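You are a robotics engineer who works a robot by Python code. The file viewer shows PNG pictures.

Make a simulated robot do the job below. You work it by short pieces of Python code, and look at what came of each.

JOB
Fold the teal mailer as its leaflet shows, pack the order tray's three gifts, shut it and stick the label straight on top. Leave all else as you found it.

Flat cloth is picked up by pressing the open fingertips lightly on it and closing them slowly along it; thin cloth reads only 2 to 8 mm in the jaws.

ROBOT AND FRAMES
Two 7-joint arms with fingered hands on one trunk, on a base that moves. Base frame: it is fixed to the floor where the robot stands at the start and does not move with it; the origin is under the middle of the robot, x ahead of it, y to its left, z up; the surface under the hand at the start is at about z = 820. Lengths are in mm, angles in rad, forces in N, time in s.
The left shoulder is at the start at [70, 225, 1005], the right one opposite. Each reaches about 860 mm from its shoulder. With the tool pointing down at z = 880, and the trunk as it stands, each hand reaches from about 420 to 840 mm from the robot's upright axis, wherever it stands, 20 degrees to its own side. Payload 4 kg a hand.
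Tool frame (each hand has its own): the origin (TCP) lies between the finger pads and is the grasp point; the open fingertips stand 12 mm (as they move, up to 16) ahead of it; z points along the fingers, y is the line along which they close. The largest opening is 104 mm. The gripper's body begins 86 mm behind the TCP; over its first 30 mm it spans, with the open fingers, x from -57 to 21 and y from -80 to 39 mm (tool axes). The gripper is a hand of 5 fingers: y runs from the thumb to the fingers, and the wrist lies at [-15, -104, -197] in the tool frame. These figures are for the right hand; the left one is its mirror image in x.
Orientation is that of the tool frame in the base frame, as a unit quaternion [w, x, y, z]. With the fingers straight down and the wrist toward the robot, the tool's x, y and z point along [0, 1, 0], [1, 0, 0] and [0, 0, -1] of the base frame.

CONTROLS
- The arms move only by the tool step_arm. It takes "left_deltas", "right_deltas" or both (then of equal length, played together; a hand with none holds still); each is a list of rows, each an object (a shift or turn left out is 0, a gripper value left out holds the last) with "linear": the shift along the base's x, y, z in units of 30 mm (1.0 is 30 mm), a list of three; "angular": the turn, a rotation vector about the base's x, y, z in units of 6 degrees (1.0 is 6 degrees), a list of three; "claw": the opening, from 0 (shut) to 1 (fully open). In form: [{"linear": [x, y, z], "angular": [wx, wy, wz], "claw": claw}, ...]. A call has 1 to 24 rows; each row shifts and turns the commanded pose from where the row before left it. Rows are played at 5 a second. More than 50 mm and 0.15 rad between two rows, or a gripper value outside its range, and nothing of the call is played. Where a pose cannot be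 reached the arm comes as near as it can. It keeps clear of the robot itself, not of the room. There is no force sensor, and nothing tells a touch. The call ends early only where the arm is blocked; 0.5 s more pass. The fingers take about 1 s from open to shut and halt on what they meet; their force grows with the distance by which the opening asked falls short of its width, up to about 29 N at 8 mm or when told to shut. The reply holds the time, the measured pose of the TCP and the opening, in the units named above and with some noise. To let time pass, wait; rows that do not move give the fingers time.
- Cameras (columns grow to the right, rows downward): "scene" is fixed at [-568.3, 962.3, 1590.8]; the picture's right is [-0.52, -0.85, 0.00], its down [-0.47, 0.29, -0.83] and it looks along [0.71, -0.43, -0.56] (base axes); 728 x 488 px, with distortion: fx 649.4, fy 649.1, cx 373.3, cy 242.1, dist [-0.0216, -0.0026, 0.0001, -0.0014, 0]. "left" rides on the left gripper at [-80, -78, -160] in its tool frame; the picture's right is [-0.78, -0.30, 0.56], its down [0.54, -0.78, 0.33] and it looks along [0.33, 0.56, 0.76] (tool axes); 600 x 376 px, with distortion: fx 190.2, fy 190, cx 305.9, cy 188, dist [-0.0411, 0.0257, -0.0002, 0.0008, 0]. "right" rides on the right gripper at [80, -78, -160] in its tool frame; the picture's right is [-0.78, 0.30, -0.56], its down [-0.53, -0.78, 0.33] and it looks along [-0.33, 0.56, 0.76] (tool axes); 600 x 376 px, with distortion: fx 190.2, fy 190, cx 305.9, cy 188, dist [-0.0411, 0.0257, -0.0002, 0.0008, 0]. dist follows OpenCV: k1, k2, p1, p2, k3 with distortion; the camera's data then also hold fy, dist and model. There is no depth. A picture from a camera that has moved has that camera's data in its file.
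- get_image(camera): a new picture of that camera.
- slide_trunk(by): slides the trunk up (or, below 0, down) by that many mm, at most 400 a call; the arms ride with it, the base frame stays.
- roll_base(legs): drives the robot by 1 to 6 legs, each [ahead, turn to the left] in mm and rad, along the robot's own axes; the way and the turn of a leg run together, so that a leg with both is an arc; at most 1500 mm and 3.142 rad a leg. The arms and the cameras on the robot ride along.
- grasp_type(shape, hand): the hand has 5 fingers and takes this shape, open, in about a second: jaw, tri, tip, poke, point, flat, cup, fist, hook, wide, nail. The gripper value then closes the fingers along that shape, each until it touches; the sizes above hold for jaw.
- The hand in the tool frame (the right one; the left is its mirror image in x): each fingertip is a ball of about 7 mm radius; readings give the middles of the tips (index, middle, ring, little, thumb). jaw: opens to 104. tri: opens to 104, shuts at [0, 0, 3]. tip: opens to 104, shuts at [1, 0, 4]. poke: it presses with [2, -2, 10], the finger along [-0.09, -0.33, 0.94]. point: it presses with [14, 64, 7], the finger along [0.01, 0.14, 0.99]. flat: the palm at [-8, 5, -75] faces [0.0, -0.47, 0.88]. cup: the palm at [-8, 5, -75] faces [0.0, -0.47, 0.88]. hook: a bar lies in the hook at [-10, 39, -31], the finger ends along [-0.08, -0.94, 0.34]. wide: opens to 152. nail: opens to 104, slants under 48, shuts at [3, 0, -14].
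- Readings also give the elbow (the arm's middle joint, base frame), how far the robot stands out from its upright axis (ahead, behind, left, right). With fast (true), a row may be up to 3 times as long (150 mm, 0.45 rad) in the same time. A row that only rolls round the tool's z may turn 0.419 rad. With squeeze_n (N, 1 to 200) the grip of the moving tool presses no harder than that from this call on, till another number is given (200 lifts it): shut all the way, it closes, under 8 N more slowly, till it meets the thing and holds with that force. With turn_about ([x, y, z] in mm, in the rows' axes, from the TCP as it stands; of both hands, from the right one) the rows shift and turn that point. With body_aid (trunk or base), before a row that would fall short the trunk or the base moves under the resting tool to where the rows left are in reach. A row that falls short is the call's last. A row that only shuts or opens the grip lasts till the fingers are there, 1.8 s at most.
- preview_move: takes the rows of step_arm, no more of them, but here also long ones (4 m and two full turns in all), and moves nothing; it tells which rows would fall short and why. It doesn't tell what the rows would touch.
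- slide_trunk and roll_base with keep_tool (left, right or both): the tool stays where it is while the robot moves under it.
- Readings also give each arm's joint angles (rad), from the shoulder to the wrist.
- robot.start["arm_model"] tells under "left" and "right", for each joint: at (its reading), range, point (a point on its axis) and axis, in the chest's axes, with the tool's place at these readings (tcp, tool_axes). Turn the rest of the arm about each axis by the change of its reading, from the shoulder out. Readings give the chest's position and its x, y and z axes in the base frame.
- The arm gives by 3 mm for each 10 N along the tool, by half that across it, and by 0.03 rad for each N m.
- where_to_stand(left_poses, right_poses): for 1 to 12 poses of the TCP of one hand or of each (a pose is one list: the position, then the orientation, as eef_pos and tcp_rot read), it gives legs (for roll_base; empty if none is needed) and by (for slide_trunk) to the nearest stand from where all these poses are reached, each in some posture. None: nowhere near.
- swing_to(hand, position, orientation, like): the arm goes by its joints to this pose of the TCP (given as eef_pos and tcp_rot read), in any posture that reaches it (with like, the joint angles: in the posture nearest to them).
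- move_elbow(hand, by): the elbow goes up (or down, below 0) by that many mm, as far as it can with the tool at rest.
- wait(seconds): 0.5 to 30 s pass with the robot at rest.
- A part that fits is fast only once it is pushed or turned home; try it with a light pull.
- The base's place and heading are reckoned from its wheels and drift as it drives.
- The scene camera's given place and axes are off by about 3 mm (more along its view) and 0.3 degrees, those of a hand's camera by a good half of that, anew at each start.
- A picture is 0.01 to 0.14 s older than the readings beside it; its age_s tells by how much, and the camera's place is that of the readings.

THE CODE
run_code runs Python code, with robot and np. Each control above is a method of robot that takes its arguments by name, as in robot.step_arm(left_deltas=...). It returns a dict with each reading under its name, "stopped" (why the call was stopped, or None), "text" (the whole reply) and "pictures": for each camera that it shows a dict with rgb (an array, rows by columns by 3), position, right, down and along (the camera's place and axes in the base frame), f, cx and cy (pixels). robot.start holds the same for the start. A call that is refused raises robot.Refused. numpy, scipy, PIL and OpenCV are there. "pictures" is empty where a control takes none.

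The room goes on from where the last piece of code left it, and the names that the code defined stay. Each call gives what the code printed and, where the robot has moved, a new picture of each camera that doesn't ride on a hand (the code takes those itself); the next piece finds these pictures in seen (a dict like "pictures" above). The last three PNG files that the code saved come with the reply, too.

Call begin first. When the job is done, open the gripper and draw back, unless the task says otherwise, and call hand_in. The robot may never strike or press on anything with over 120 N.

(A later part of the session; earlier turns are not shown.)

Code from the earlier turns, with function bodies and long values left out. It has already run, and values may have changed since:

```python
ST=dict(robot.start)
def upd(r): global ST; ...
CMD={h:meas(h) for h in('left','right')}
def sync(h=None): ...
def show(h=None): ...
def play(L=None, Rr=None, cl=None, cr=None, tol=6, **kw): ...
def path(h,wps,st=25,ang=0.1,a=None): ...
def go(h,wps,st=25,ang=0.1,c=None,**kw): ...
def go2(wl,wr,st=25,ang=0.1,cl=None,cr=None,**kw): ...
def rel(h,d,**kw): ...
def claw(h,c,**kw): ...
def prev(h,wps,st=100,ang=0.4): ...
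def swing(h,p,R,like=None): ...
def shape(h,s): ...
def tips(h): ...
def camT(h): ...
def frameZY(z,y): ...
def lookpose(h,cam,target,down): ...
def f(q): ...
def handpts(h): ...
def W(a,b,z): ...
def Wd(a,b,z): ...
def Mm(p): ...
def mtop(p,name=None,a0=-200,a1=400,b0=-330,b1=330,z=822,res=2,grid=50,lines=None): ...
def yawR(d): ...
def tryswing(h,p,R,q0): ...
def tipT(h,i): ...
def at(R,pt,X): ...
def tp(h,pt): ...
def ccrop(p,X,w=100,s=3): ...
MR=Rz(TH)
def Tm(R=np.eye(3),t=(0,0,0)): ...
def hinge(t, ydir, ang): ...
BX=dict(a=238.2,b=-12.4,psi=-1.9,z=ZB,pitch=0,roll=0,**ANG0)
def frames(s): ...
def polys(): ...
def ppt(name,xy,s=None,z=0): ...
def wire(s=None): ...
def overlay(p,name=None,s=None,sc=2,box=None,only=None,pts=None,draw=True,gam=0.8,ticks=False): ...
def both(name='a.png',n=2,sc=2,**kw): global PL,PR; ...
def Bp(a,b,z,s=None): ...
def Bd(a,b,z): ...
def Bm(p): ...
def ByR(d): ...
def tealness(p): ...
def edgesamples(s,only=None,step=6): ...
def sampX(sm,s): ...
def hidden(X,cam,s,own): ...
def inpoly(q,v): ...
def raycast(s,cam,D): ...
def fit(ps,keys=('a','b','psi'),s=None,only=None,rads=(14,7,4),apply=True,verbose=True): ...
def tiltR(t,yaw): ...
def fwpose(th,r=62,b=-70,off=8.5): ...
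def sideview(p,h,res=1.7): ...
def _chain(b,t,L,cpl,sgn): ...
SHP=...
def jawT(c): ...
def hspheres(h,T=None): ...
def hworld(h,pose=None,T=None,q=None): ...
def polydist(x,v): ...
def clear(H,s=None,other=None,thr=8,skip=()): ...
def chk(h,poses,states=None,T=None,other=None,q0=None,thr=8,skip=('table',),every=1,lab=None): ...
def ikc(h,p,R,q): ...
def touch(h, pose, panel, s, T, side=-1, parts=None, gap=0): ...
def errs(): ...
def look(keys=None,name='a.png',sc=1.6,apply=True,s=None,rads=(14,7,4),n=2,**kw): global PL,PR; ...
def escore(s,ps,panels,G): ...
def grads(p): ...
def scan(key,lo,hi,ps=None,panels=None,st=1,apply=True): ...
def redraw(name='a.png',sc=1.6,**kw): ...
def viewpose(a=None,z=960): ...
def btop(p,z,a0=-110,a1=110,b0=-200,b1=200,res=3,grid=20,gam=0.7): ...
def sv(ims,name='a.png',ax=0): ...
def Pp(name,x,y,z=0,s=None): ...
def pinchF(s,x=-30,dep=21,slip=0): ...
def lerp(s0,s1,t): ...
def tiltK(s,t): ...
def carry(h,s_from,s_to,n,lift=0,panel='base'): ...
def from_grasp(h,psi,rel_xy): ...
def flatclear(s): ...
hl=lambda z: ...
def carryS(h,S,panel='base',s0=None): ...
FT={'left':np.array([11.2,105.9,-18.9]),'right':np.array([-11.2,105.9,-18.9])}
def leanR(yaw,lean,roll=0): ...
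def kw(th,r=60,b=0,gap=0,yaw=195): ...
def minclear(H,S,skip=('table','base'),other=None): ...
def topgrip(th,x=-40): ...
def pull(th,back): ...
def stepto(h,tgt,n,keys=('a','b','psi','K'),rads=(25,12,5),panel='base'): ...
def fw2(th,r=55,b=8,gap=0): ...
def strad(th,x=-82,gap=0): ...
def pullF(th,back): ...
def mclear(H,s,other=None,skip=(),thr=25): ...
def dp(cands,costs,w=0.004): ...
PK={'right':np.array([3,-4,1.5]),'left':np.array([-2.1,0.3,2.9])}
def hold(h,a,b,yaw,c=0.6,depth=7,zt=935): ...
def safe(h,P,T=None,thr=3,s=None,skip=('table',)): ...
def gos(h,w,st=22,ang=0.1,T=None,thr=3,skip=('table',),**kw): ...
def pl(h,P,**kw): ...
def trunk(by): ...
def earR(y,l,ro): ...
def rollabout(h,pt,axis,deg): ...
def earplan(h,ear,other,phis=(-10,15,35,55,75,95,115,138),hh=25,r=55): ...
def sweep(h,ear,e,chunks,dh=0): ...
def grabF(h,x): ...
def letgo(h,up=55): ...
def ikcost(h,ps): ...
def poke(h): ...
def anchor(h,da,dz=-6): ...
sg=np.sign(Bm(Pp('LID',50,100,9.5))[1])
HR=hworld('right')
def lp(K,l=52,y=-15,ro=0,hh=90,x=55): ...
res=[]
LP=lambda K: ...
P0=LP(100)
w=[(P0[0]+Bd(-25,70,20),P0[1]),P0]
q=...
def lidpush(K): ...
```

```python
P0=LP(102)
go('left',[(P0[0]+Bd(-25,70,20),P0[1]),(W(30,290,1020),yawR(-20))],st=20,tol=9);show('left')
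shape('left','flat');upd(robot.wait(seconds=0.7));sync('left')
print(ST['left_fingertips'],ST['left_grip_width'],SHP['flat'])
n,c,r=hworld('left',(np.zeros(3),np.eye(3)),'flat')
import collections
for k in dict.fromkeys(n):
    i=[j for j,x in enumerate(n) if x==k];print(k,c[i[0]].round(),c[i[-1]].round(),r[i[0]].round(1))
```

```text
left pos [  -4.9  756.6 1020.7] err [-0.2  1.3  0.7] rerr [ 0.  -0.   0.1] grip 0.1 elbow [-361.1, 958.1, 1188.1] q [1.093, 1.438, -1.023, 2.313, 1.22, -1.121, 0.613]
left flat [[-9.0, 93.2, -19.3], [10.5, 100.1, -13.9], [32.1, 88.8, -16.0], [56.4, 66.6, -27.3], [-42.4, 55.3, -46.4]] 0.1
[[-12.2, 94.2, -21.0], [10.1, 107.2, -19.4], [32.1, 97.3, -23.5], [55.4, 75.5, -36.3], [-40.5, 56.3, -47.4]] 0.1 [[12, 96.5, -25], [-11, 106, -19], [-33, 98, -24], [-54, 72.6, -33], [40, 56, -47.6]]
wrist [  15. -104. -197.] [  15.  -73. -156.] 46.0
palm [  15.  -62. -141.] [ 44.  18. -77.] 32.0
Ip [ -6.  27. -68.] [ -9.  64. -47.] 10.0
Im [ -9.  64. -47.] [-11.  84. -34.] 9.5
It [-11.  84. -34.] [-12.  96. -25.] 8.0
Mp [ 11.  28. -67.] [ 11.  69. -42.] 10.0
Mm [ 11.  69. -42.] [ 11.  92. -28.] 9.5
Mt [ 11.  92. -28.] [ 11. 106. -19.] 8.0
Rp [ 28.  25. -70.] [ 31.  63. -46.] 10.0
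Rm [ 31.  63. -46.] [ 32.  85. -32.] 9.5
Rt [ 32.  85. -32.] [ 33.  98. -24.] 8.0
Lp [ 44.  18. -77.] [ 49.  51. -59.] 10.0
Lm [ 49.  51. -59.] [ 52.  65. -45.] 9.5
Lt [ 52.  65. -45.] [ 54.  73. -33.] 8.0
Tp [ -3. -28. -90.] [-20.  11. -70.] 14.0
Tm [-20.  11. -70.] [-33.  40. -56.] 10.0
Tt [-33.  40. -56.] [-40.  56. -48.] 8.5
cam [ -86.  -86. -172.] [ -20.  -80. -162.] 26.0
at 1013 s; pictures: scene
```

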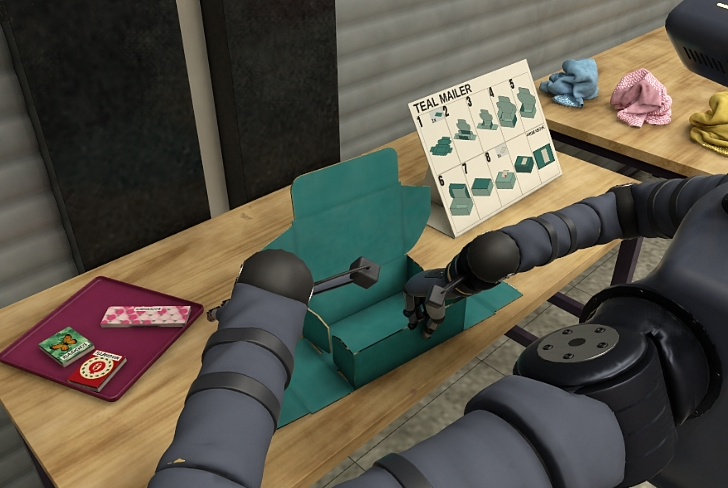

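```python
def tilted(t,s=None):
    s=s or BX
    for sg in (1,-1):
        s2=dict(s,pitch=sg*t);Fm=frames(s2)['base']
        if (Fm@[-76,0,0,1])[2]>=(Fm@[76,0,0,1])[2]: break
    d=(frames(s)['base']@[76,0,0,1]-Fm@[76,0,0,1])[:3];dm=d@MR
    return dict(s2,a=s['a']+dm[0],b=s['b']+dm[1],z=s['z']+dm[2])
St=tilted(14);print({k:round(St[k],1) for k in('a','b','z','pitch')},Bm(Pp('IL',-70,70,0,St)),Bm(Pp('IL',70,70,0,St)))
def sidepose(h,th,lean=14,roll=0,rr=135,a=-44,yaw=0):
    g=1 if h=='left' else -1;S='L' if g>0 else 'R'
    s=dict(BX,**{'S'+S:th});X=Pp('I'+S,g*a,rr-84,-10,s)
    ps=at(leanR(yaw,lean,g*roll),FT[h],X)
    return touch(h,ps,'I'+S,s,'flat',side=-1),s
U0=at(leanR(0,14),FT['left'],Bp(-44,250,831))
HRt=hworld('right',carry('right',BX,St,1)[0])
print(clear(hworld('left',U0,'flat'),St,HRt,thr=15))
HR=hworld('right')
for roll in (-20,20):
  for th in (12,30,50,70,90):
    ps,s=sidepose('left',th,roll=roll*th/90)
    print(roll,th,Bm(ps[0]+ps[1]@FT['left']).round(),round(ikcost('left',ps),1),{k:round(v) for k,v in clear(hworld('left',ps,'flat'),s,HR,thr=14).items()})
```

```text
{'a': np.float64(130.6), 'b': np.float64(-2.0), 'z': np.float64(839.9), 'pitch': 14} [-65.7 275.  856.8] [ 70.2 275.  823. ]
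{'Mt-table': 3, 'It-table': 6, 'Rt-table': 6, 'Im-IL': 7, 'Mm-table': 7, 'Mm-IL': 8, 'It-IL': 8, 'Rm-IL': 8, 'Lt-table': 8, 'Rt-IL': 9, 'Rm-table': 9, 'Mt-IL': 10, 'Im-table': 11, 'Mp-IL': 12, 'Ip-IL': 14, 'Mp-table': 14}
-20 12 [-44. 258. 824.] 0.0 {'Mt-table': -4, 'Rt-table': -2, 'Im-IL': 0, 'Mm-table': 0, 'Lt-table': 0, 'It-table': 1, 'It-IL': 2, 'Rm-table': 2, 'Im-table': 5, 'Mm-IL': 6, 'Mp-table': 7, 'Lm-table': 8, 'Ip-IL': 9, 'Mp-IL': 9, 'Rp-table': 9, 'Rm-IL': 11, 'Mt-IL': 12, 'Ip-table': 12, 'Tt-table': 13}
-20 30 [-44. 254. 862.] 0.0 {'Im-IL': 0, 'It-IL': 2, 'Ip-IL': 9, 'Mm-IL': 13}
-20 50 [-44. 235. 902.] 0.0 {'Im-IL': 0, 'It-IL': 1, 'Ip-IL': 10}
-20 70 [-44. 199. 937.] 110.6 {'Im-IL': 0, 'It-IL': 1, 'Ip-IL': 11}
-20 90 [-44. 151. 956.] 123.3 {'It-IL': 0, 'Im-IL': 1, 'Ip-IL': 12}
20 12 [-44. 258. 826.] 0.0 {'Mt-table': -2, 'Im-IL': 0, 'It-table': 0, 'It-IL': 2, 'Mm-table': 2, 'Rt-table': 2, 'Mm-IL': 4, 'Im-table': 5, 'Lt-table': 5, 'Rm-table': 6, 'Mp-IL': 7, 'Rm-IL': 8, 'Ip-IL': 9, 'Mp-table': 9, 'Rt-IL': 10, 'Mt-IL': 10, 'Tt-table': 11, 'Ip-table': 12, 'Rp-table': 13, 'Rp-IL': 14, 'Lm-table': 14, 'Tm-table': 14}
20 30 [-44. 252. 865.] 0.0 {'Im-IL': 0, 'It-IL': 2, 'Mm-IL': 9, 'Ip-IL': 10, 'Mp-IL': 11}
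20 50 [-44. 231. 906.] 0.0 {'Im-IL': 0, 'It-IL': 1, 'Ip-IL': 11, 'Mm-IL': 14}
20 70 [-44. 197. 938.] 114.6 {'Im-IL': 0, 'It-IL': 1, 'Ip-IL': 12}
20 90 [-44. 152. 956.] 119.6 {'Im-IL': 0, 'It-IL': 0, 'Ip-IL': 14}
at 1013 s; pictures: none, as the robot has not moved
```

```python
rel('right',[0,0,6],st=3,tol=12);print(errs())
r=upd(robot.roll_base(legs=[[-90,0]],keep_tool='both'));print(r['stopped']);upd(robot.wait(seconds=1.5));print(errs());sync()
look(('a','b','psi','K','LID'),sc=1.3);scan('F',82,100,panels=['F','FL','FR']);print(BX);show()
HR=hworld('right')
for th in (20,50,70,90):
    ps,s=sidepose('left',th,roll=10*th/90)
    print(th,Bm(ps[0]+ps[1]@FT['left']).round(),round(ikcost('left',ps),1),{k:round(v) for k,v in clear(hworld('left',ps,'flat'),s,HR,thr=6).items()})
```

```text
[[0.3, 0.0, 0.0], [0.9, 0.3, -0.1]]
None
[[3.5, -1.8, 0.1], [3.2, 0.1, 0.2]]
fit {'a': (129.9, 0.1), 'b': (-4.2, 0.3), 'psi': (-8.6, 0.1), 'K': (86.8, 0.6), 'LID': (-3.1, 1.0)} n [206, 210] med 0.37
scan F [(91.0, 9.93)]
{'a': 129.9335864555023, 'b': -4.232504642305675, 'psi': -8.600251014033946, 'z': 821.5, 'pitch': 0, 'roll': 0, 'F': 91.0, 'K': 86.8092067827622, 'FL': 98, 'FR': 92, 'KL': 101.0, 'KR': 99, 'SL': 0, 'SR': 0, 'PL': 0, 'PR': 0, 'IL': 0, 'IR': 0, 'LID': -3.1249815904438725, 'DL': 0, 'DR': 0, 'T': 0}
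left pos [  -1.4  755.8 1020.6] err [0. 0. 0.] rerr [0. 0. 0.] grip 0.1 elbow [-372.9, 931.5, 1167.1] q [1.187, 1.199, -1.084, 1.998, 1.208, -1.161, 0.483]
right pos [ 86.3 461.5 874.7] err [0. 0. 0.] rerr [0. 0. 0.] grip 0.0 elbow [-73.1, 115.1, 1052.5] q [1.038, 0.384, -1.337, 1.714, 0.468, -1.415, 1.223]
20 [-44. 257. 843.] 0.0 {'Im-IL': 0, 'It-IL': 2}
50 [-44. 232. 904.] 0.0 {'Im-IL': 0, 'It-IL': 1}
70 [-44. 198. 937.] 0.0 {'Im-IL': 0, 'It-IL': 0}
90 [-44. 153. 956.] 0.0 {'Im-IL': 0, 'It-IL': 0}
at 1018 s; pictures: scene, a.png
```

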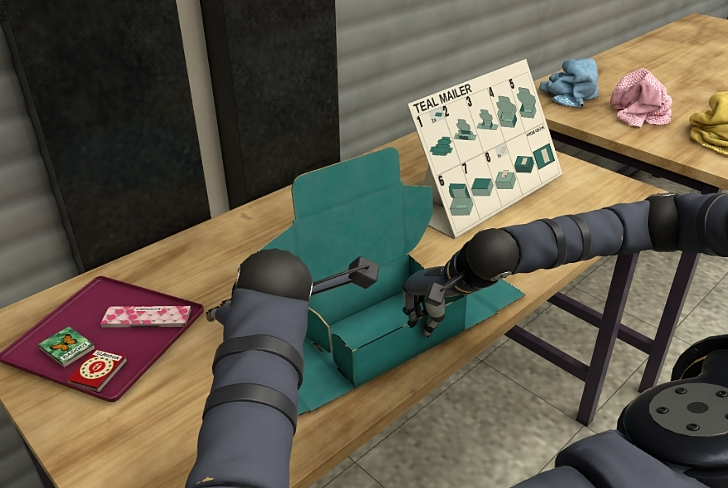

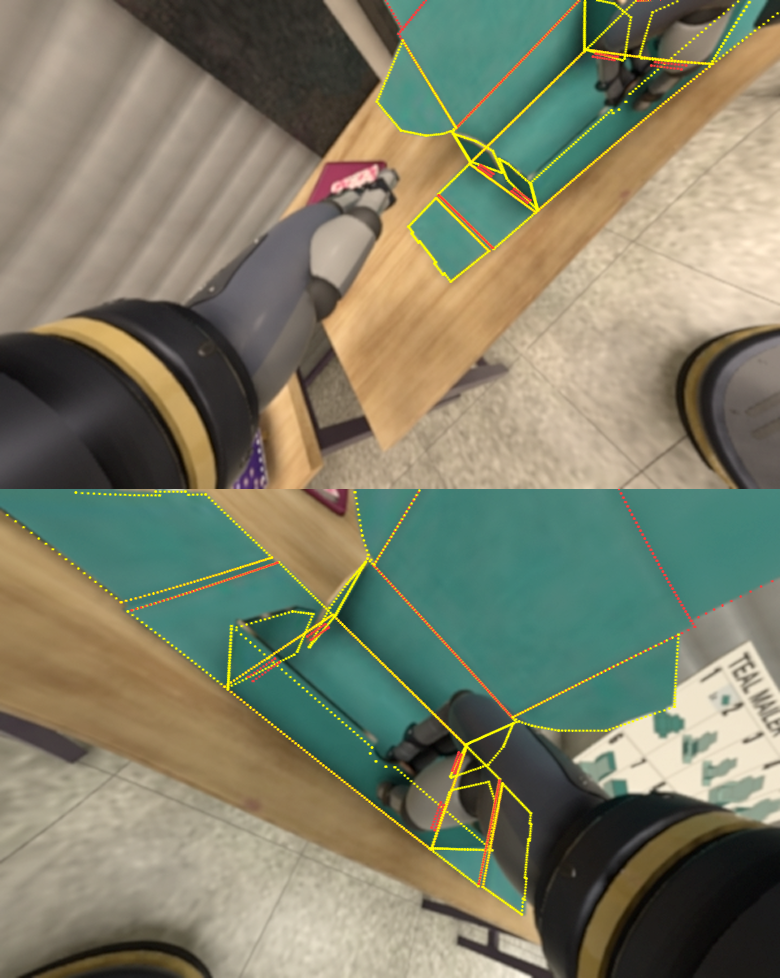

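```python
U0=at(leanR(0,14),FT['left'],Bp(-44,250,831))
Upre=(U0[0]+Bd(-60,0,0),U0[1])
gos('left',[(Upre[0]+Bd(0,0,50),U0[1]),Upre],T='flat',skip=())
B0=dict(BX);R0=CMD['right']
St=tilted(14)
claw('right',0,squeeze_n=29,tol=9)
pl('right',carry('right',BX,St,8));upd(robot.wait(seconds=0.5));print(errs())
s=look(('a','b','psi','z','pitch','roll','SL'),s=St,apply=False,sc=1.5)
```

```text
UNSAFE 12 [(11, 0, {'Mt-table': 3})]
Traceback (most recent call last):
  File "code126", line 3, in <module>
    gos('left',[(Upre[0]+Bd(0,0,50),U0[1]),Upre],T='flat',skip=())
    ~~~^^^^^^^^^^^^^^^^^^^^^^^^^^^^^^^^^^^^^^^^^^^^^^^^^^^^^^^^^^^
  File "code84", line 14, in gos
    safe(h,path(h,w,st,ang),T,thr,skip=skip);kw.setdefault('tol',9);return go(h,w,st=st,ang=ang,**kw)
    ~~~~^^^^^^^^^^^^^^^^^^^^^^^^^^^^^^^^^^^^
  File "code84", line 12, in safe
    if bad: print('UNSAFE',len(P),bad[:6]);raise Stop()
                                           ^^^^^^^^^^^^
Stop
at 1018 s; pictures: none, as the robot has not moved
```

```python
gos('left',[(Upre[0]+Bd(0,0,50),U0[1]),Upre],T='flat',skip=(),thr=2)
B0=dict(BX);R0=CMD['right']
St=tilted(14)
claw('right',0,squeeze_n=29,tol=9)
pl('right',carry('right',BX,St,8));upd(robot.wait(seconds=0.5));print(errs())
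s=look(('a','b','psi','z','pitch','roll','SL'),s=St,apply=False,sc=1.5)
```

```text
[[1.1, 0.3, 0.1], [-0.4, 0.5, 0.5]]
fit {'a': (129.6, 0.2), 'b': (-4.7, 0.3), 'psi': (-9.2, 0.1), 'z': (845.3, 0.4), 'pitch': (15.5, 0.2), 'roll': (0.6, 0.1), 'SL': (0.1, 0.4)} n [38, 202] med 0.31
at 1024 s; pictures: scene, a.png
```

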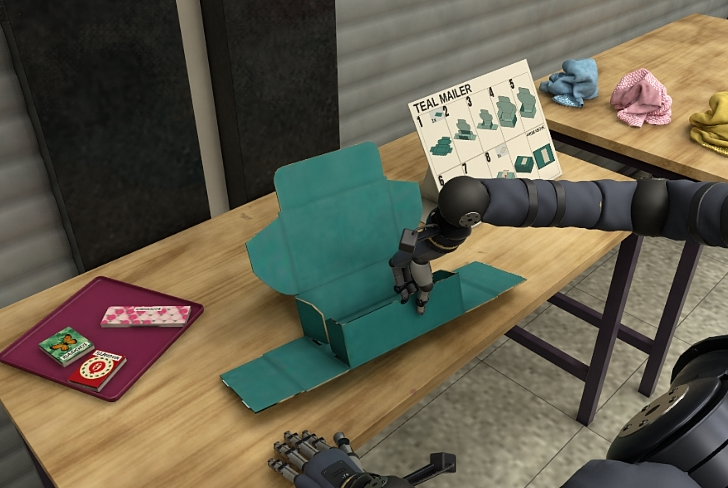

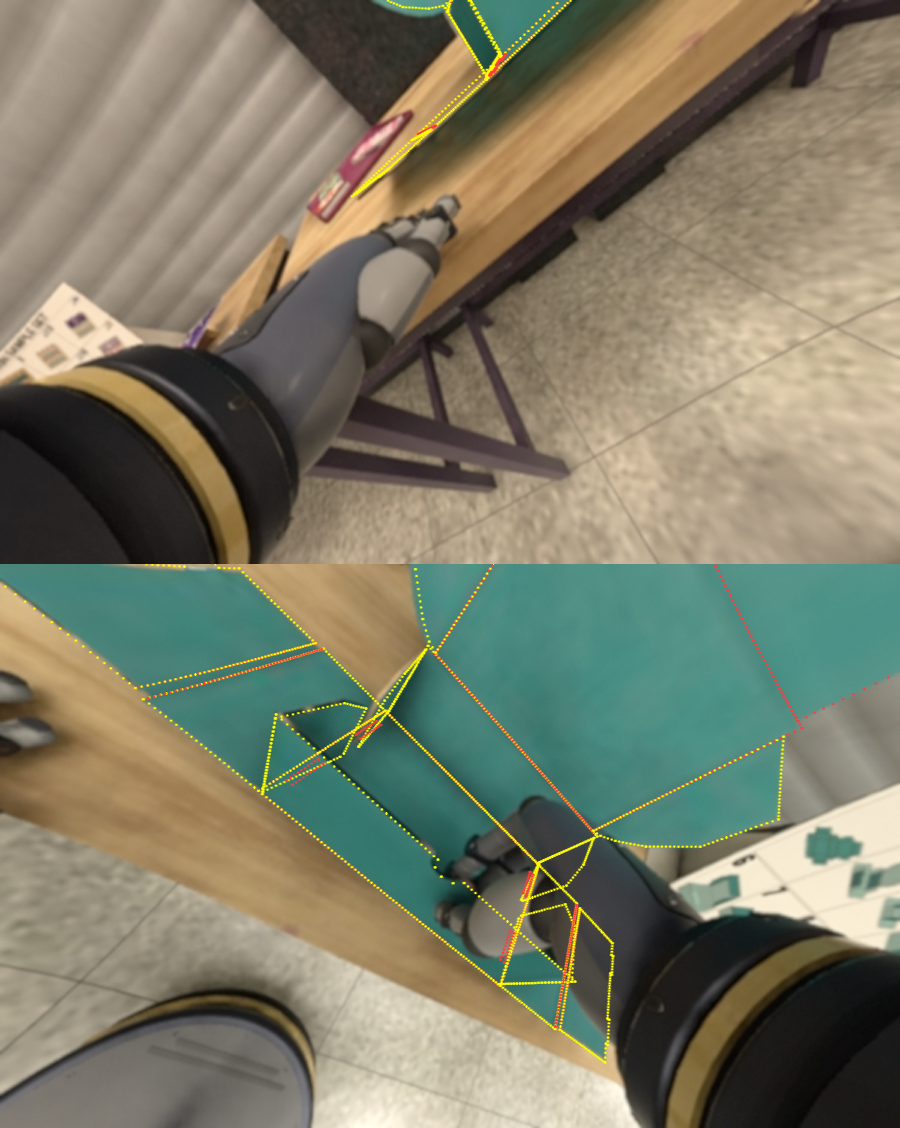

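```python
go('left',[U0],st=12,tol=6)
back=carryS('right',[tilted(t,B0) for t in np.linspace(12,0,9)],s0=St)
pl('right',back);rel('right',[0,0,-9],st=3,tol=14);upd(robot.wait(seconds=0.5));print(errs())
s=look(('a','b','psi','z','pitch','roll','SL'),s=dict(BX,SL=13),apply=False,sc=1.5)
```

```text
[[-0.2, -0.0, 0.5], [-1.4, 1.4, 5.4]]
fit {'a': (127.7, 0.2), 'b': (-5.4, 0.2), 'psi': (-10.3, 0.1), 'z': (822.2, 0.2), 'pitch': (-0.3, 0.1), 'roll': (0.5, 0.1), 'SL': (10.3, 0.3)} n [109, 193] med 0.37
at 1030 s; pictures: scene, a.png
```

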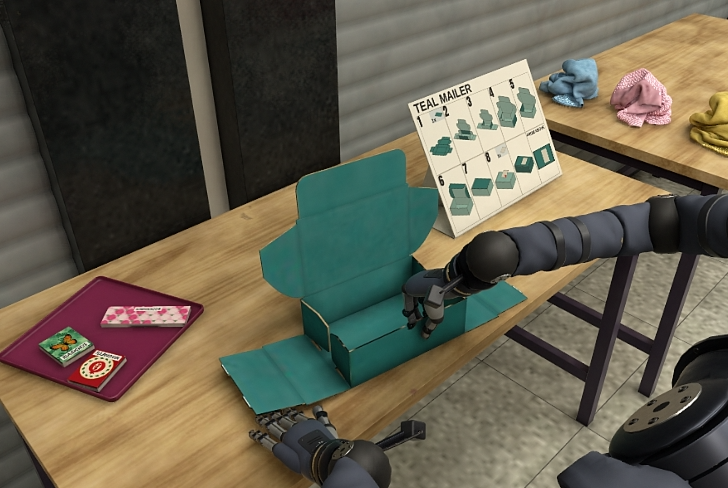

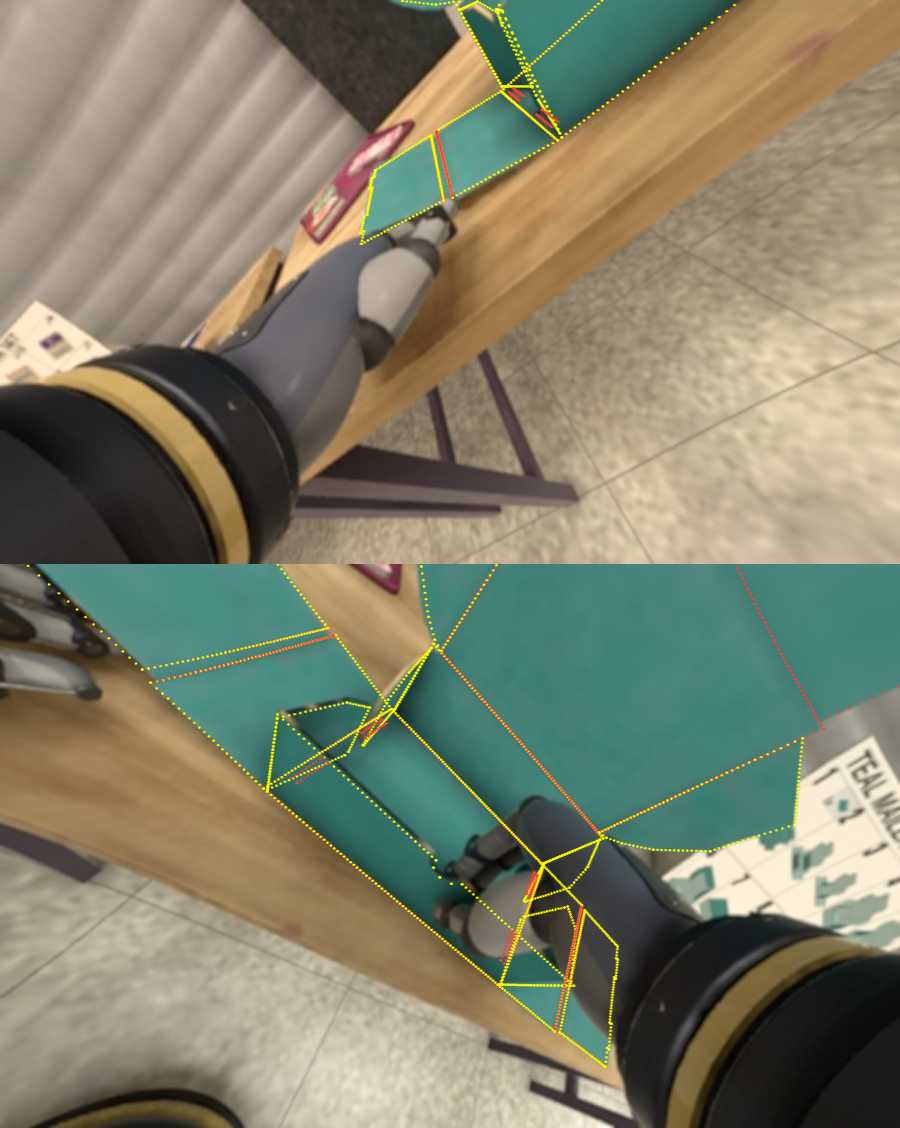

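```python
BX.update(a=s['a'],b=s['b'],psi=s['psi'],SL=10)
def sweepS(h,ths,a=-40,rr=130):
    S='L' if h=='left' else 'R'
    pl(h,[sidepose(h,t,roll=10*t/90,a=a,rr=rr)[0] for t in ths]);print(errs())
    s=look(('a','b','psi','roll','z','S'+S,'P'+S,'K'),s=dict(BX,**{'S'+S:ths[-1]-3,'P'+S:4}),apply=False,sc=1.4,n=1);return s
s=sweepS('left',list(range(17,46,4)))
if abs(s['psi']-BX['psi'])<2: s=sweepS('left',list(range(49,74,4)))
```

```text
[[-3.4, 0.1, 0.6], [2.1, 0.7, 4.8]]
fit {'a': (132.1, 0.2), 'b': (-8.1, 0.3), 'psi': (-12.1, 0.1), 'roll': (0.1, 0.1), 'z': (820.5, 0.2), 'SL': (42.1, 0.5), 'PL': (2.8, 1.2), 'K': (88.3, 0.2)} n [118, 187] med 0.36
[[-1.1, 1.9, 0.5], [2.0, 0.8, 4.8]]
fit {'a': (131.4, 0.2), 'b': (-8.7, 0.3), 'psi': (-11.9, 0.1), 'roll': (0.6, 0.1), 'z': (822.6, 0.3), 'SL': (71.2, 0.4), 'PL': (6.2, 1.6), 'K': (87.0, 0.3)} n [139, 184] med 0.32
at 1035 s; pictures: scene, a.png
```

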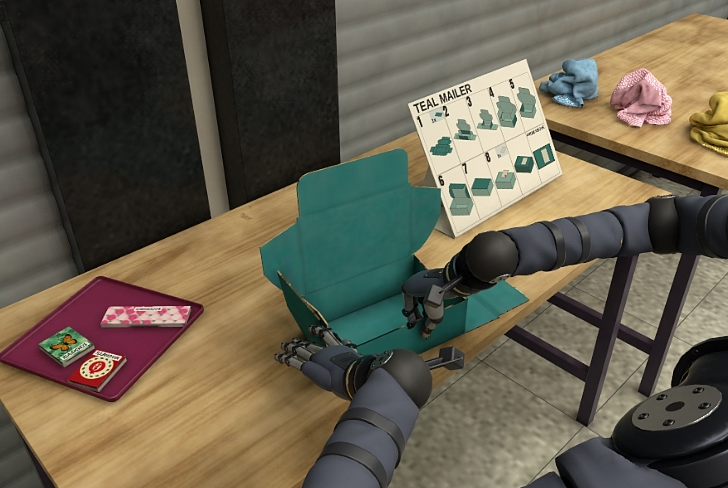

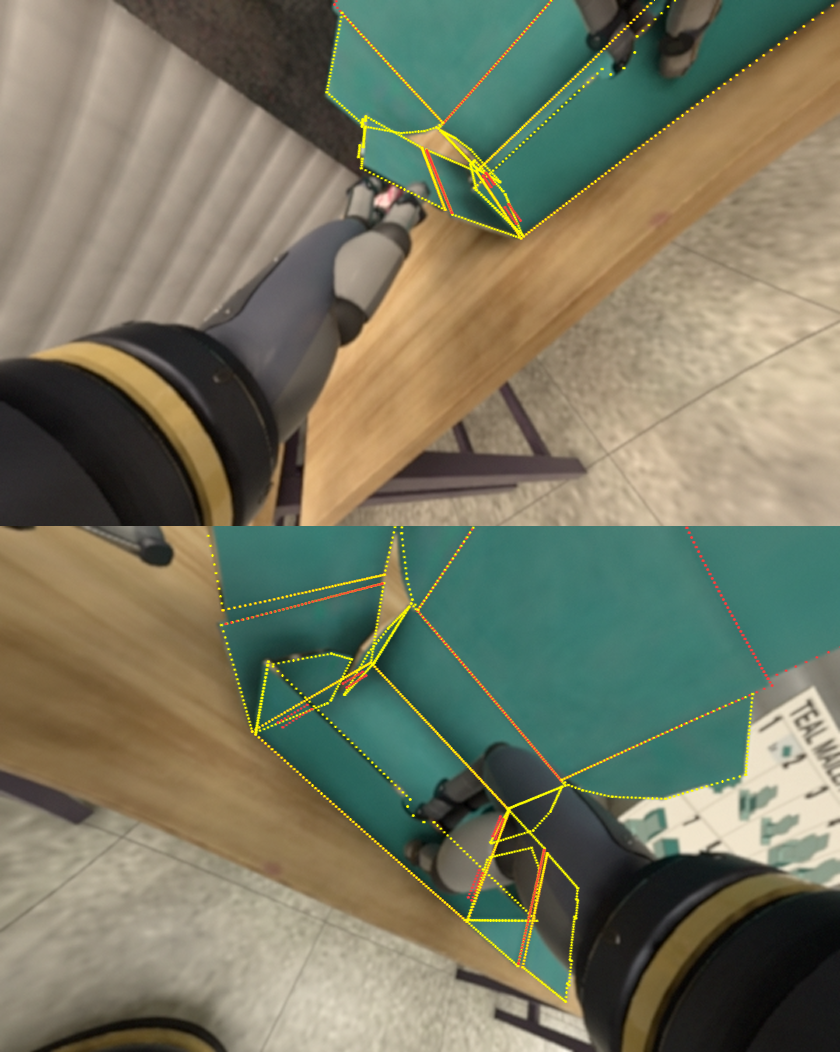

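```python
BX.update(a=s['a'],b=s['b'],psi=s['psi'],K=87)
s=sweepS('left',list(range(76,98,3)))
import shutil;shutil.copy('a.png','b.png')
pl('left',[sidepose('left',t,roll=10*t/90,a=-40,rr=130)[0] for t in range(93,40,-4)])
rel('left',Bd(-50,10,0),tol=9)
s=look(('a','b','psi','SL','PL','K'),s=dict(BX,SL=58,PL=2),rads=(30,14,6),apply=True,sc=1.4)
```

```text
[[0.5, 0.3, 0.3], [2.0, 0.8, 4.7]]
fit {'a': (132.8, 0.3), 'b': (-5.3, 0.2), 'psi': (-12.3, 0.1), 'roll': (0.1, 0.1), 'z': (820.4, 0.4), 'SL': (92.3, 0.3), 'PL': (10.2, 0.9), 'K': (89.2, 0.3)} n [139, 174] med 0.14
fit {'a': (131.7, 0.1), 'b': (-7.5, 0.2), 'psi': (-12.2, 0.1), 'SL': (56.6, 0.3), 'PL': (0.1, 1.5), 'K': (87.8, 0.2)} n [126, 186] med 0.39
at 1042 s; pictures: scene, b.png, a.png
```

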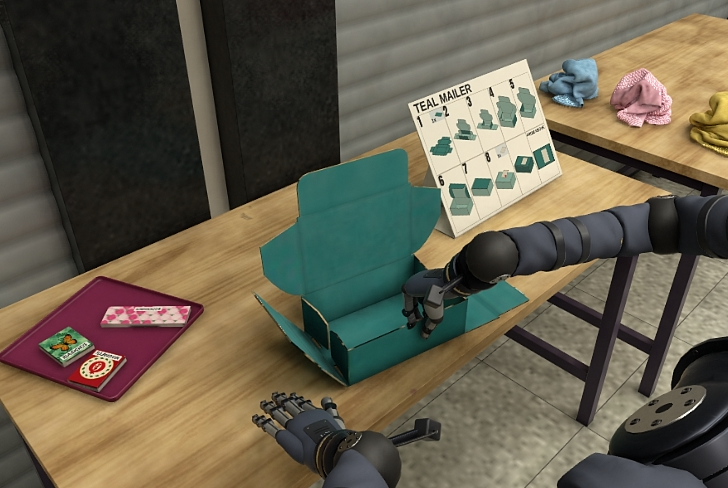

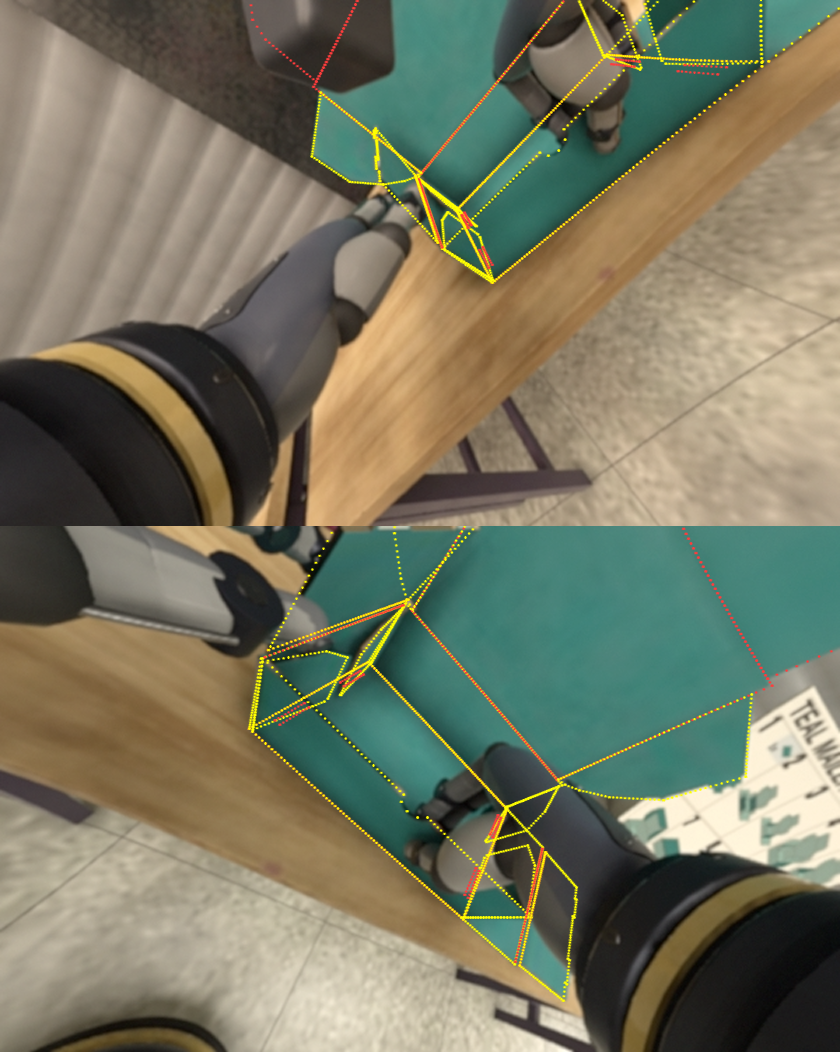

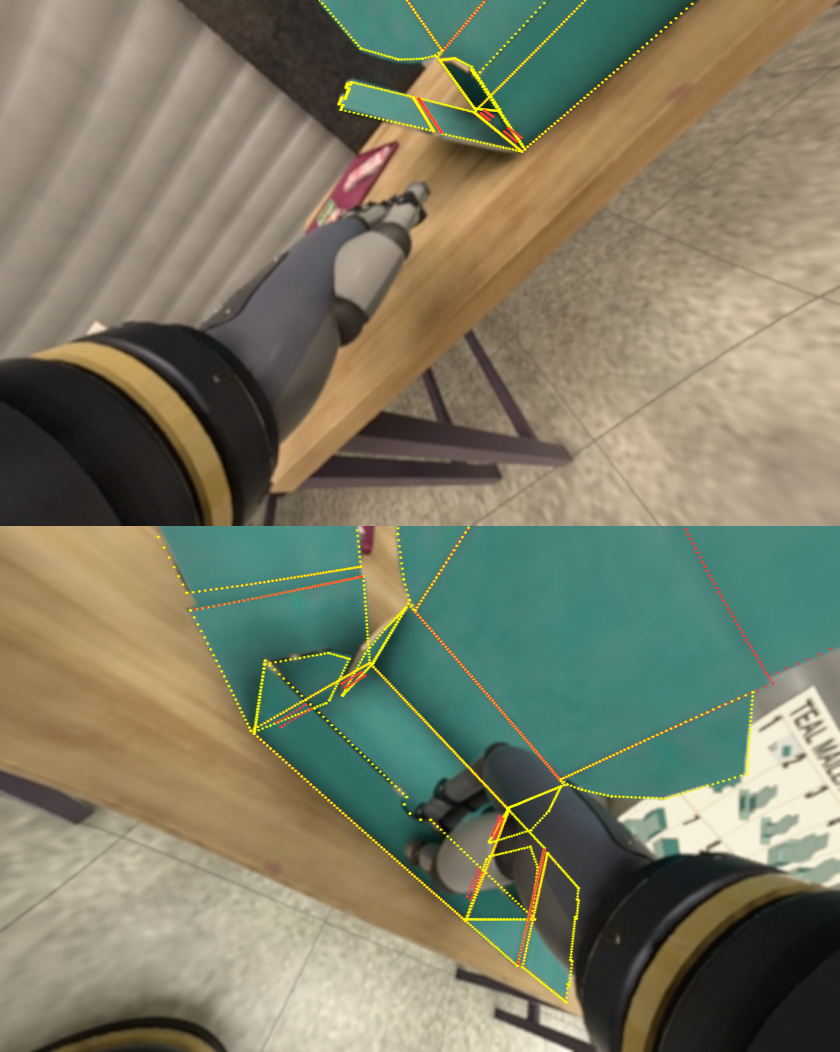

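```python
BX['PL']=0
go('left',[CMD['left'][0]+Bd(-40,10,40),(W(10,270,1000),yawR(-20))],st=22,tol=9)
letgo('right')
go('right',[(W(0,-250,1000),yawR(10))],st=22,tol=9)
shape('left','jaw');claw('left',0.35);shape('right','flat');upd(robot.wait(seconds=0.7));sync()
look(('a','b','psi','SL','K'),sc=1.3);scan('F',82,100,panels=['F','FL','FR']);scan('FR',80,110);scan('KR',80,110);redraw(sc=1.3);show()
```

```text
left jaw [[-6.3, 58.6, 3.1], [10.8, 63.0, 4.6], [27.5, 67.5, -1.8], [45.3, 61.1, -22.0], [-9.0, -53.1, 4.4]] 98.0
right flat [[11.2, 91.9, -21.0], [-10.9, 101.8, -14.5], [-31.9, 94.2, -19.9], [-54.1, 71.0, -31.2], [46.8, 53.2, -45.8]] 95.8
fit {'a': (132.0, 0.2), 'b': (-6.8, 0.2), 'psi': (-12.3, 0.1), 'SL': (57.9, 0.3), 'K': (88.9, 0.2)} n [213, 241] med 0.63
scan F [(91.0, 13.11)]
scan FR [(92.0, 2.74), (110.0, 0.96)]
scan KR [(97.0, 2.49), (83.0, 1.31), (107.0, 0.73)]
left pos [ -20.3  730.9 1001.9] err [0. 0. 0.] rerr [0. 0. 0.] grip 38.1 elbow [-378.3, 936.1, 1165.6] q [1.148, 1.213, -1.115, 2.101, 1.127, -1.141, 0.6]
right pos [  86.   223.6 1000.2] err [0. 0. 0.] rerr [0. 0. 0.] grip 0.0 elbow [-171.7, -91.7, 1149.0] q [1.091, 1.143, -1.042, 2.086, 1.037, -1.227, 0.702]
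at 1055 s; pictures: scene, a.png
```

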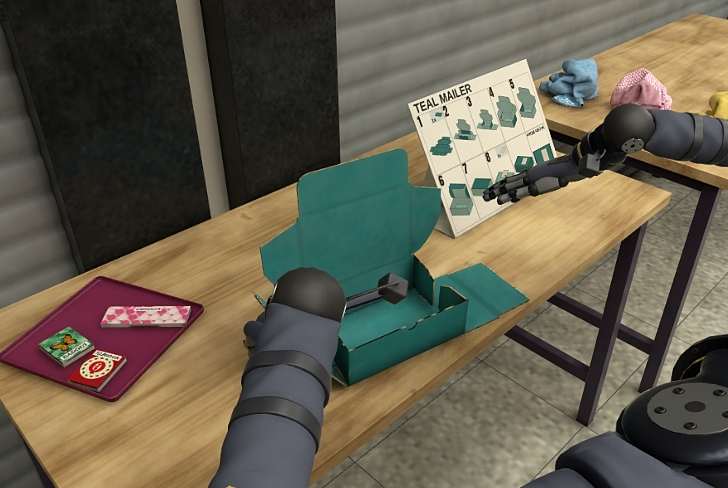

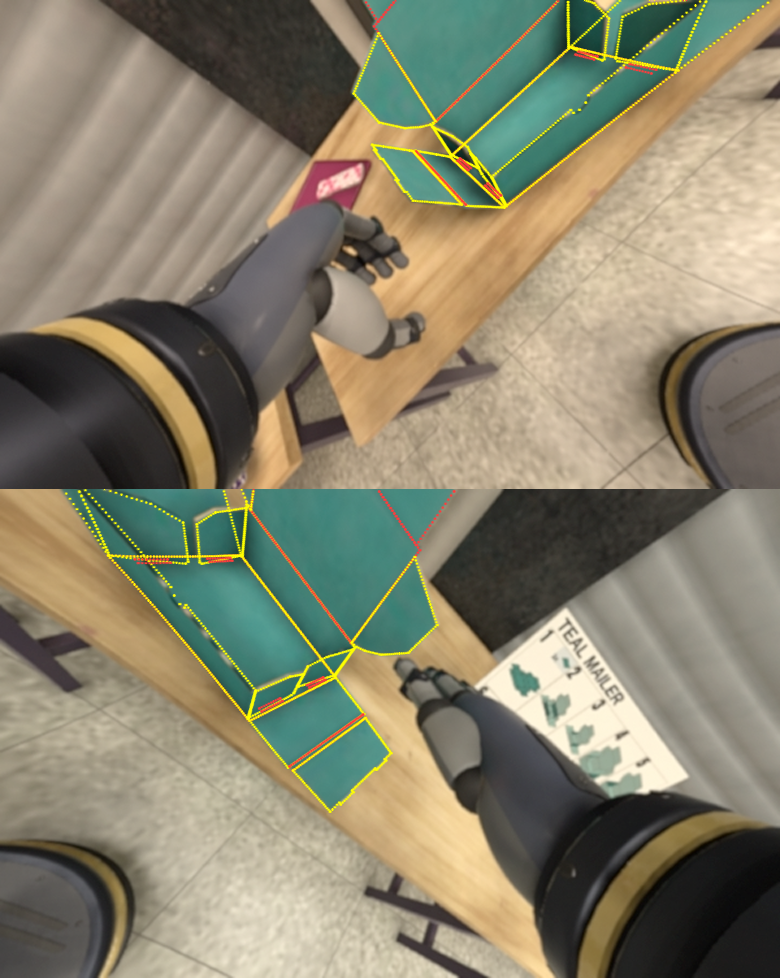

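```python
P0=pinchF(BX,x=25)
gos('left',[(P0[0]+[0,0,110]+Bd(-15,0,0),P0[1])],T=jawT(0.4))
grabF('left',25);print(BX)
```

```text
[[-70.7, 19.3, 869.5], [-82.6, 24.3, 871.3]] [[0.2, 0.2, 0.0], [0.0, -0.3, 0.4]]
fit {'a': (131.8, 0.1), 'b': (0.3, 0.3), 'psi': (-6.8, 0.1), 'K': (87.8, 0.2)} n [187, 200] med 0.36
{'a': 131.79538660200996, 'b': 0.31907948536040504, 'psi': -6.798037147738238, 'z': 821.5, 'pitch': 0, 'roll': 0, 'F': 91.0, 'K': 87.81817927936709, 'FL': 98, 'FR': 92.0, 'KL': 101.0, 'KR': 97.0, 'SL': 57.88628006408586, 'SR': 0, 'PL': 0, 'PR': 0, 'IL': 0, 'IR': 0, 'LID': -3.1249815904438725, 'DL': 0, 'DR': 0, 'T': 0}
at 1064 s; pictures: scene, a.png
```

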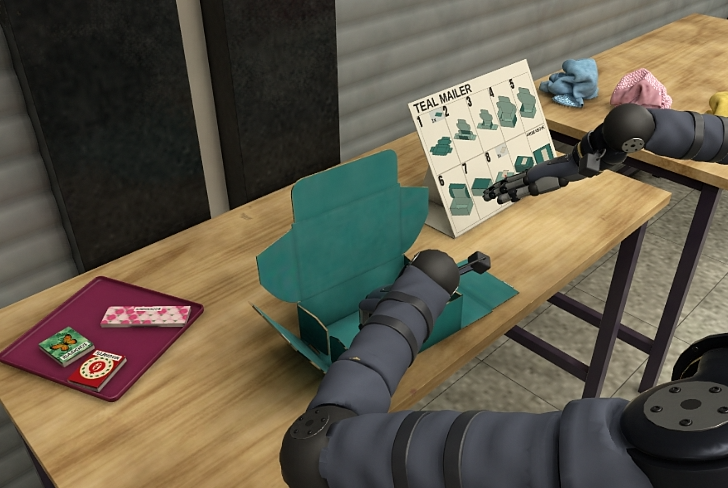

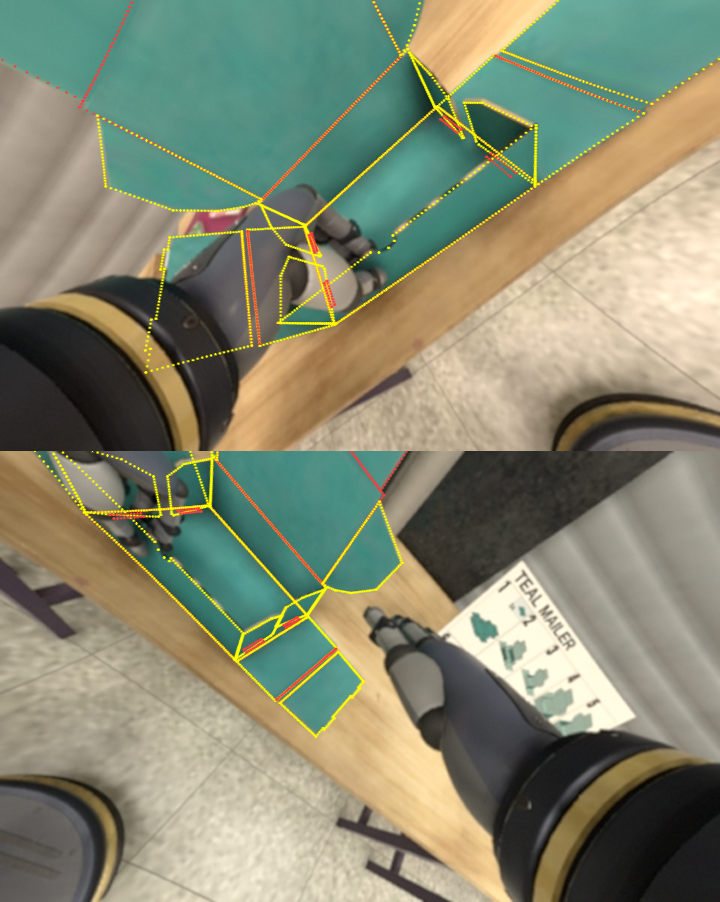

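```python
stepto('left',dict(BX,psi=-1,b=3),4)
U0=at(leanR(0,14),FT['right'],Bp(-44,-250,831))
Upre=(U0[0]+Bd(-60,0,0),U0[1])
gos('right',[(Upre[0]+Bd(0,0,50),U0[1]),Upre],T='flat',skip=(),thr=2)
B0=dict(BX);St=tilted(14)
claw('left',0,squeeze_n=29,tol=9)
pl('left',carry('left',BX,St,8));upd(robot.wait(seconds=0.5));print(errs())
s=look(('a','b','psi','z','pitch','roll','SR'),s=St,apply=False,sc=1.5)
print(clear(hworld('right',U0,'flat'),s,hworld('left'),thr=9))
```

```text
fit {'a': (133.1, 0.1), 'b': (3.1, 0.3), 'psi': (-0.7, 0.1), 'K': (88.5, 0.2)} n [193, 212] med 0.38
  clear (187, 53) hand yaw -6.5
[[-1.1, 0.4, -0.3], [-2.8, -1.5, 0.5]]
fit {'a': (135.6, 0.2), 'b': (3.3, 0.3), 'psi': (-0.4, 0.1), 'z': (841.1, 0.2), 'pitch': (13.9, 0.1), 'roll': (-0.4, 0.1), 'SR': (0.8, 0.5)} n [195, 68] med 0.35
{'Mt-table': 3, 'It-table': 6, 'Rt-table': 6, 'Mm-table': 7, 'Lt-table': 8}
at 1071 s; pictures: scene, a.png
```

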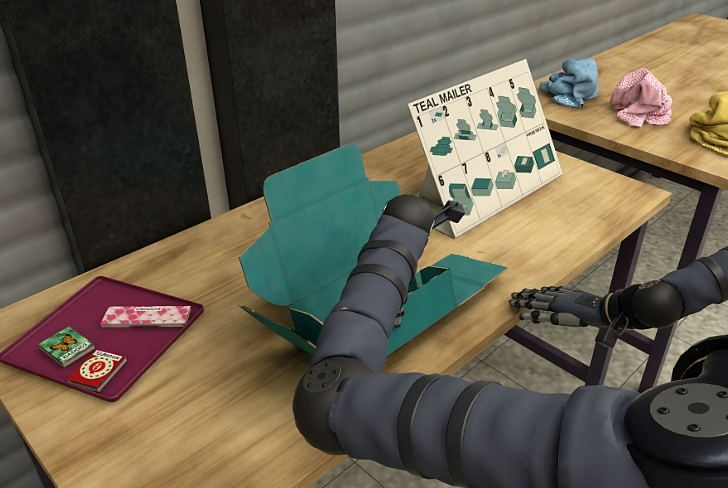

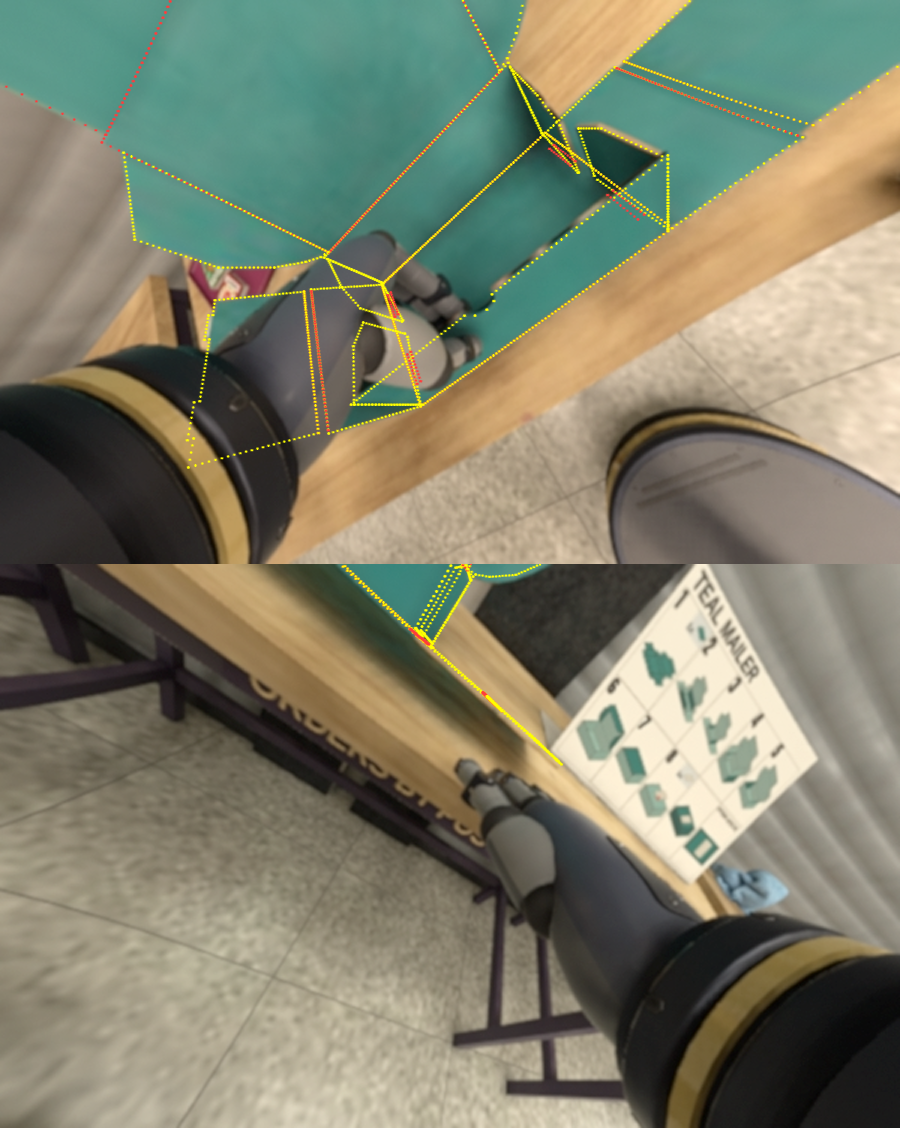

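```python
go('right',[U0],st=12,tol=6)
back=carryS('left',[tilted(t,B0) for t in np.linspace(12,0,9)],s0=St)
pl('left',back);rel('left',[0,0,-9],st=3,tol=14);upd(robot.wait(seconds=0.5));print(errs())
s=look(('a','b','psi','z','pitch','roll','SR','K'),s=dict(BX,SR=11),apply=False,sc=1.5)
assert s['SR']>6 and abs(s['z']-821.5)<3
BX.update(a=s['a'],b=s['b'],psi=s['psi'],SR=10)
HL=hworld('left')
for th in (20,50,70,95):
    ps,s_=sidepose('right',th,roll=10*th/90,a=-40,rr=130)
    print(th,round(ikcost('right',ps),1),{k:round(v) for k,v in clear(hworld('right',ps,'flat'),s_,HL,thr=6).items()})
s=sweepS('right',list(range(17,46,4)))
if abs(s['psi']-BX['psi'])<3: 
    BX.update(a=s['a'],b=s['b'],psi=s['psi']);s=sweepS('right',list(range(49,74,4)))
```

```text
[[0.2, -0.3, 6.0], [-1.9, -1.2, 0.6]]
fit {'a': (135.7, 0.2), 'b': (4.5, 0.3), 'psi': (1.3, 0.1), 'z': (819.7, 0.2), 'pitch': (-1.0, 0.2), 'roll': (0.0, 0.1), 'SR': (15.4, 0.3), 'K': (89.1, 0.3)} n [182, 116] med 0.34
20 0.0 {'Im-IR': 0, 'It-IR': 4, 'Ip-IR': 6}
50 0.0 {'Im-IR': 0, 'It-IR': 2}
70 0.0 {'Im-IR': 0, 'It-IR': 1}
95 0.0 {'Im-IR': 0, 'It-IR': 0}
[[2.2, -0.6, 5.5], [-1.8, -2.5, 0.1]]
fit {'a': (139.0, 0.2), 'b': (9.0, 0.3), 'psi': (3.6, 0.1), 'roll': (0.1, 0.1), 'z': (821.0, 0.2), 'SR': (44.7, 0.4), 'PR': (5.7, 1.1), 'K': (89.7, 0.2)} n [181, 131] med 0.36
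[[2.3, -0.9, 5.3], [-2.4, -2.6, 0.2]]
fit {'a': (142.9, 0.2), 'b': (11.9, 0.3), 'psi': (6.2, 0.1), 'roll': (0.4, 0.1), 'z': (820.1, 0.3), 'SR': (69.8, 0.3), 'PR': (8.4, 0.9), 'K': (90.0, 0.2)} n [170, 173] med 0.42
at 1081 s; pictures: scene, a.png
```

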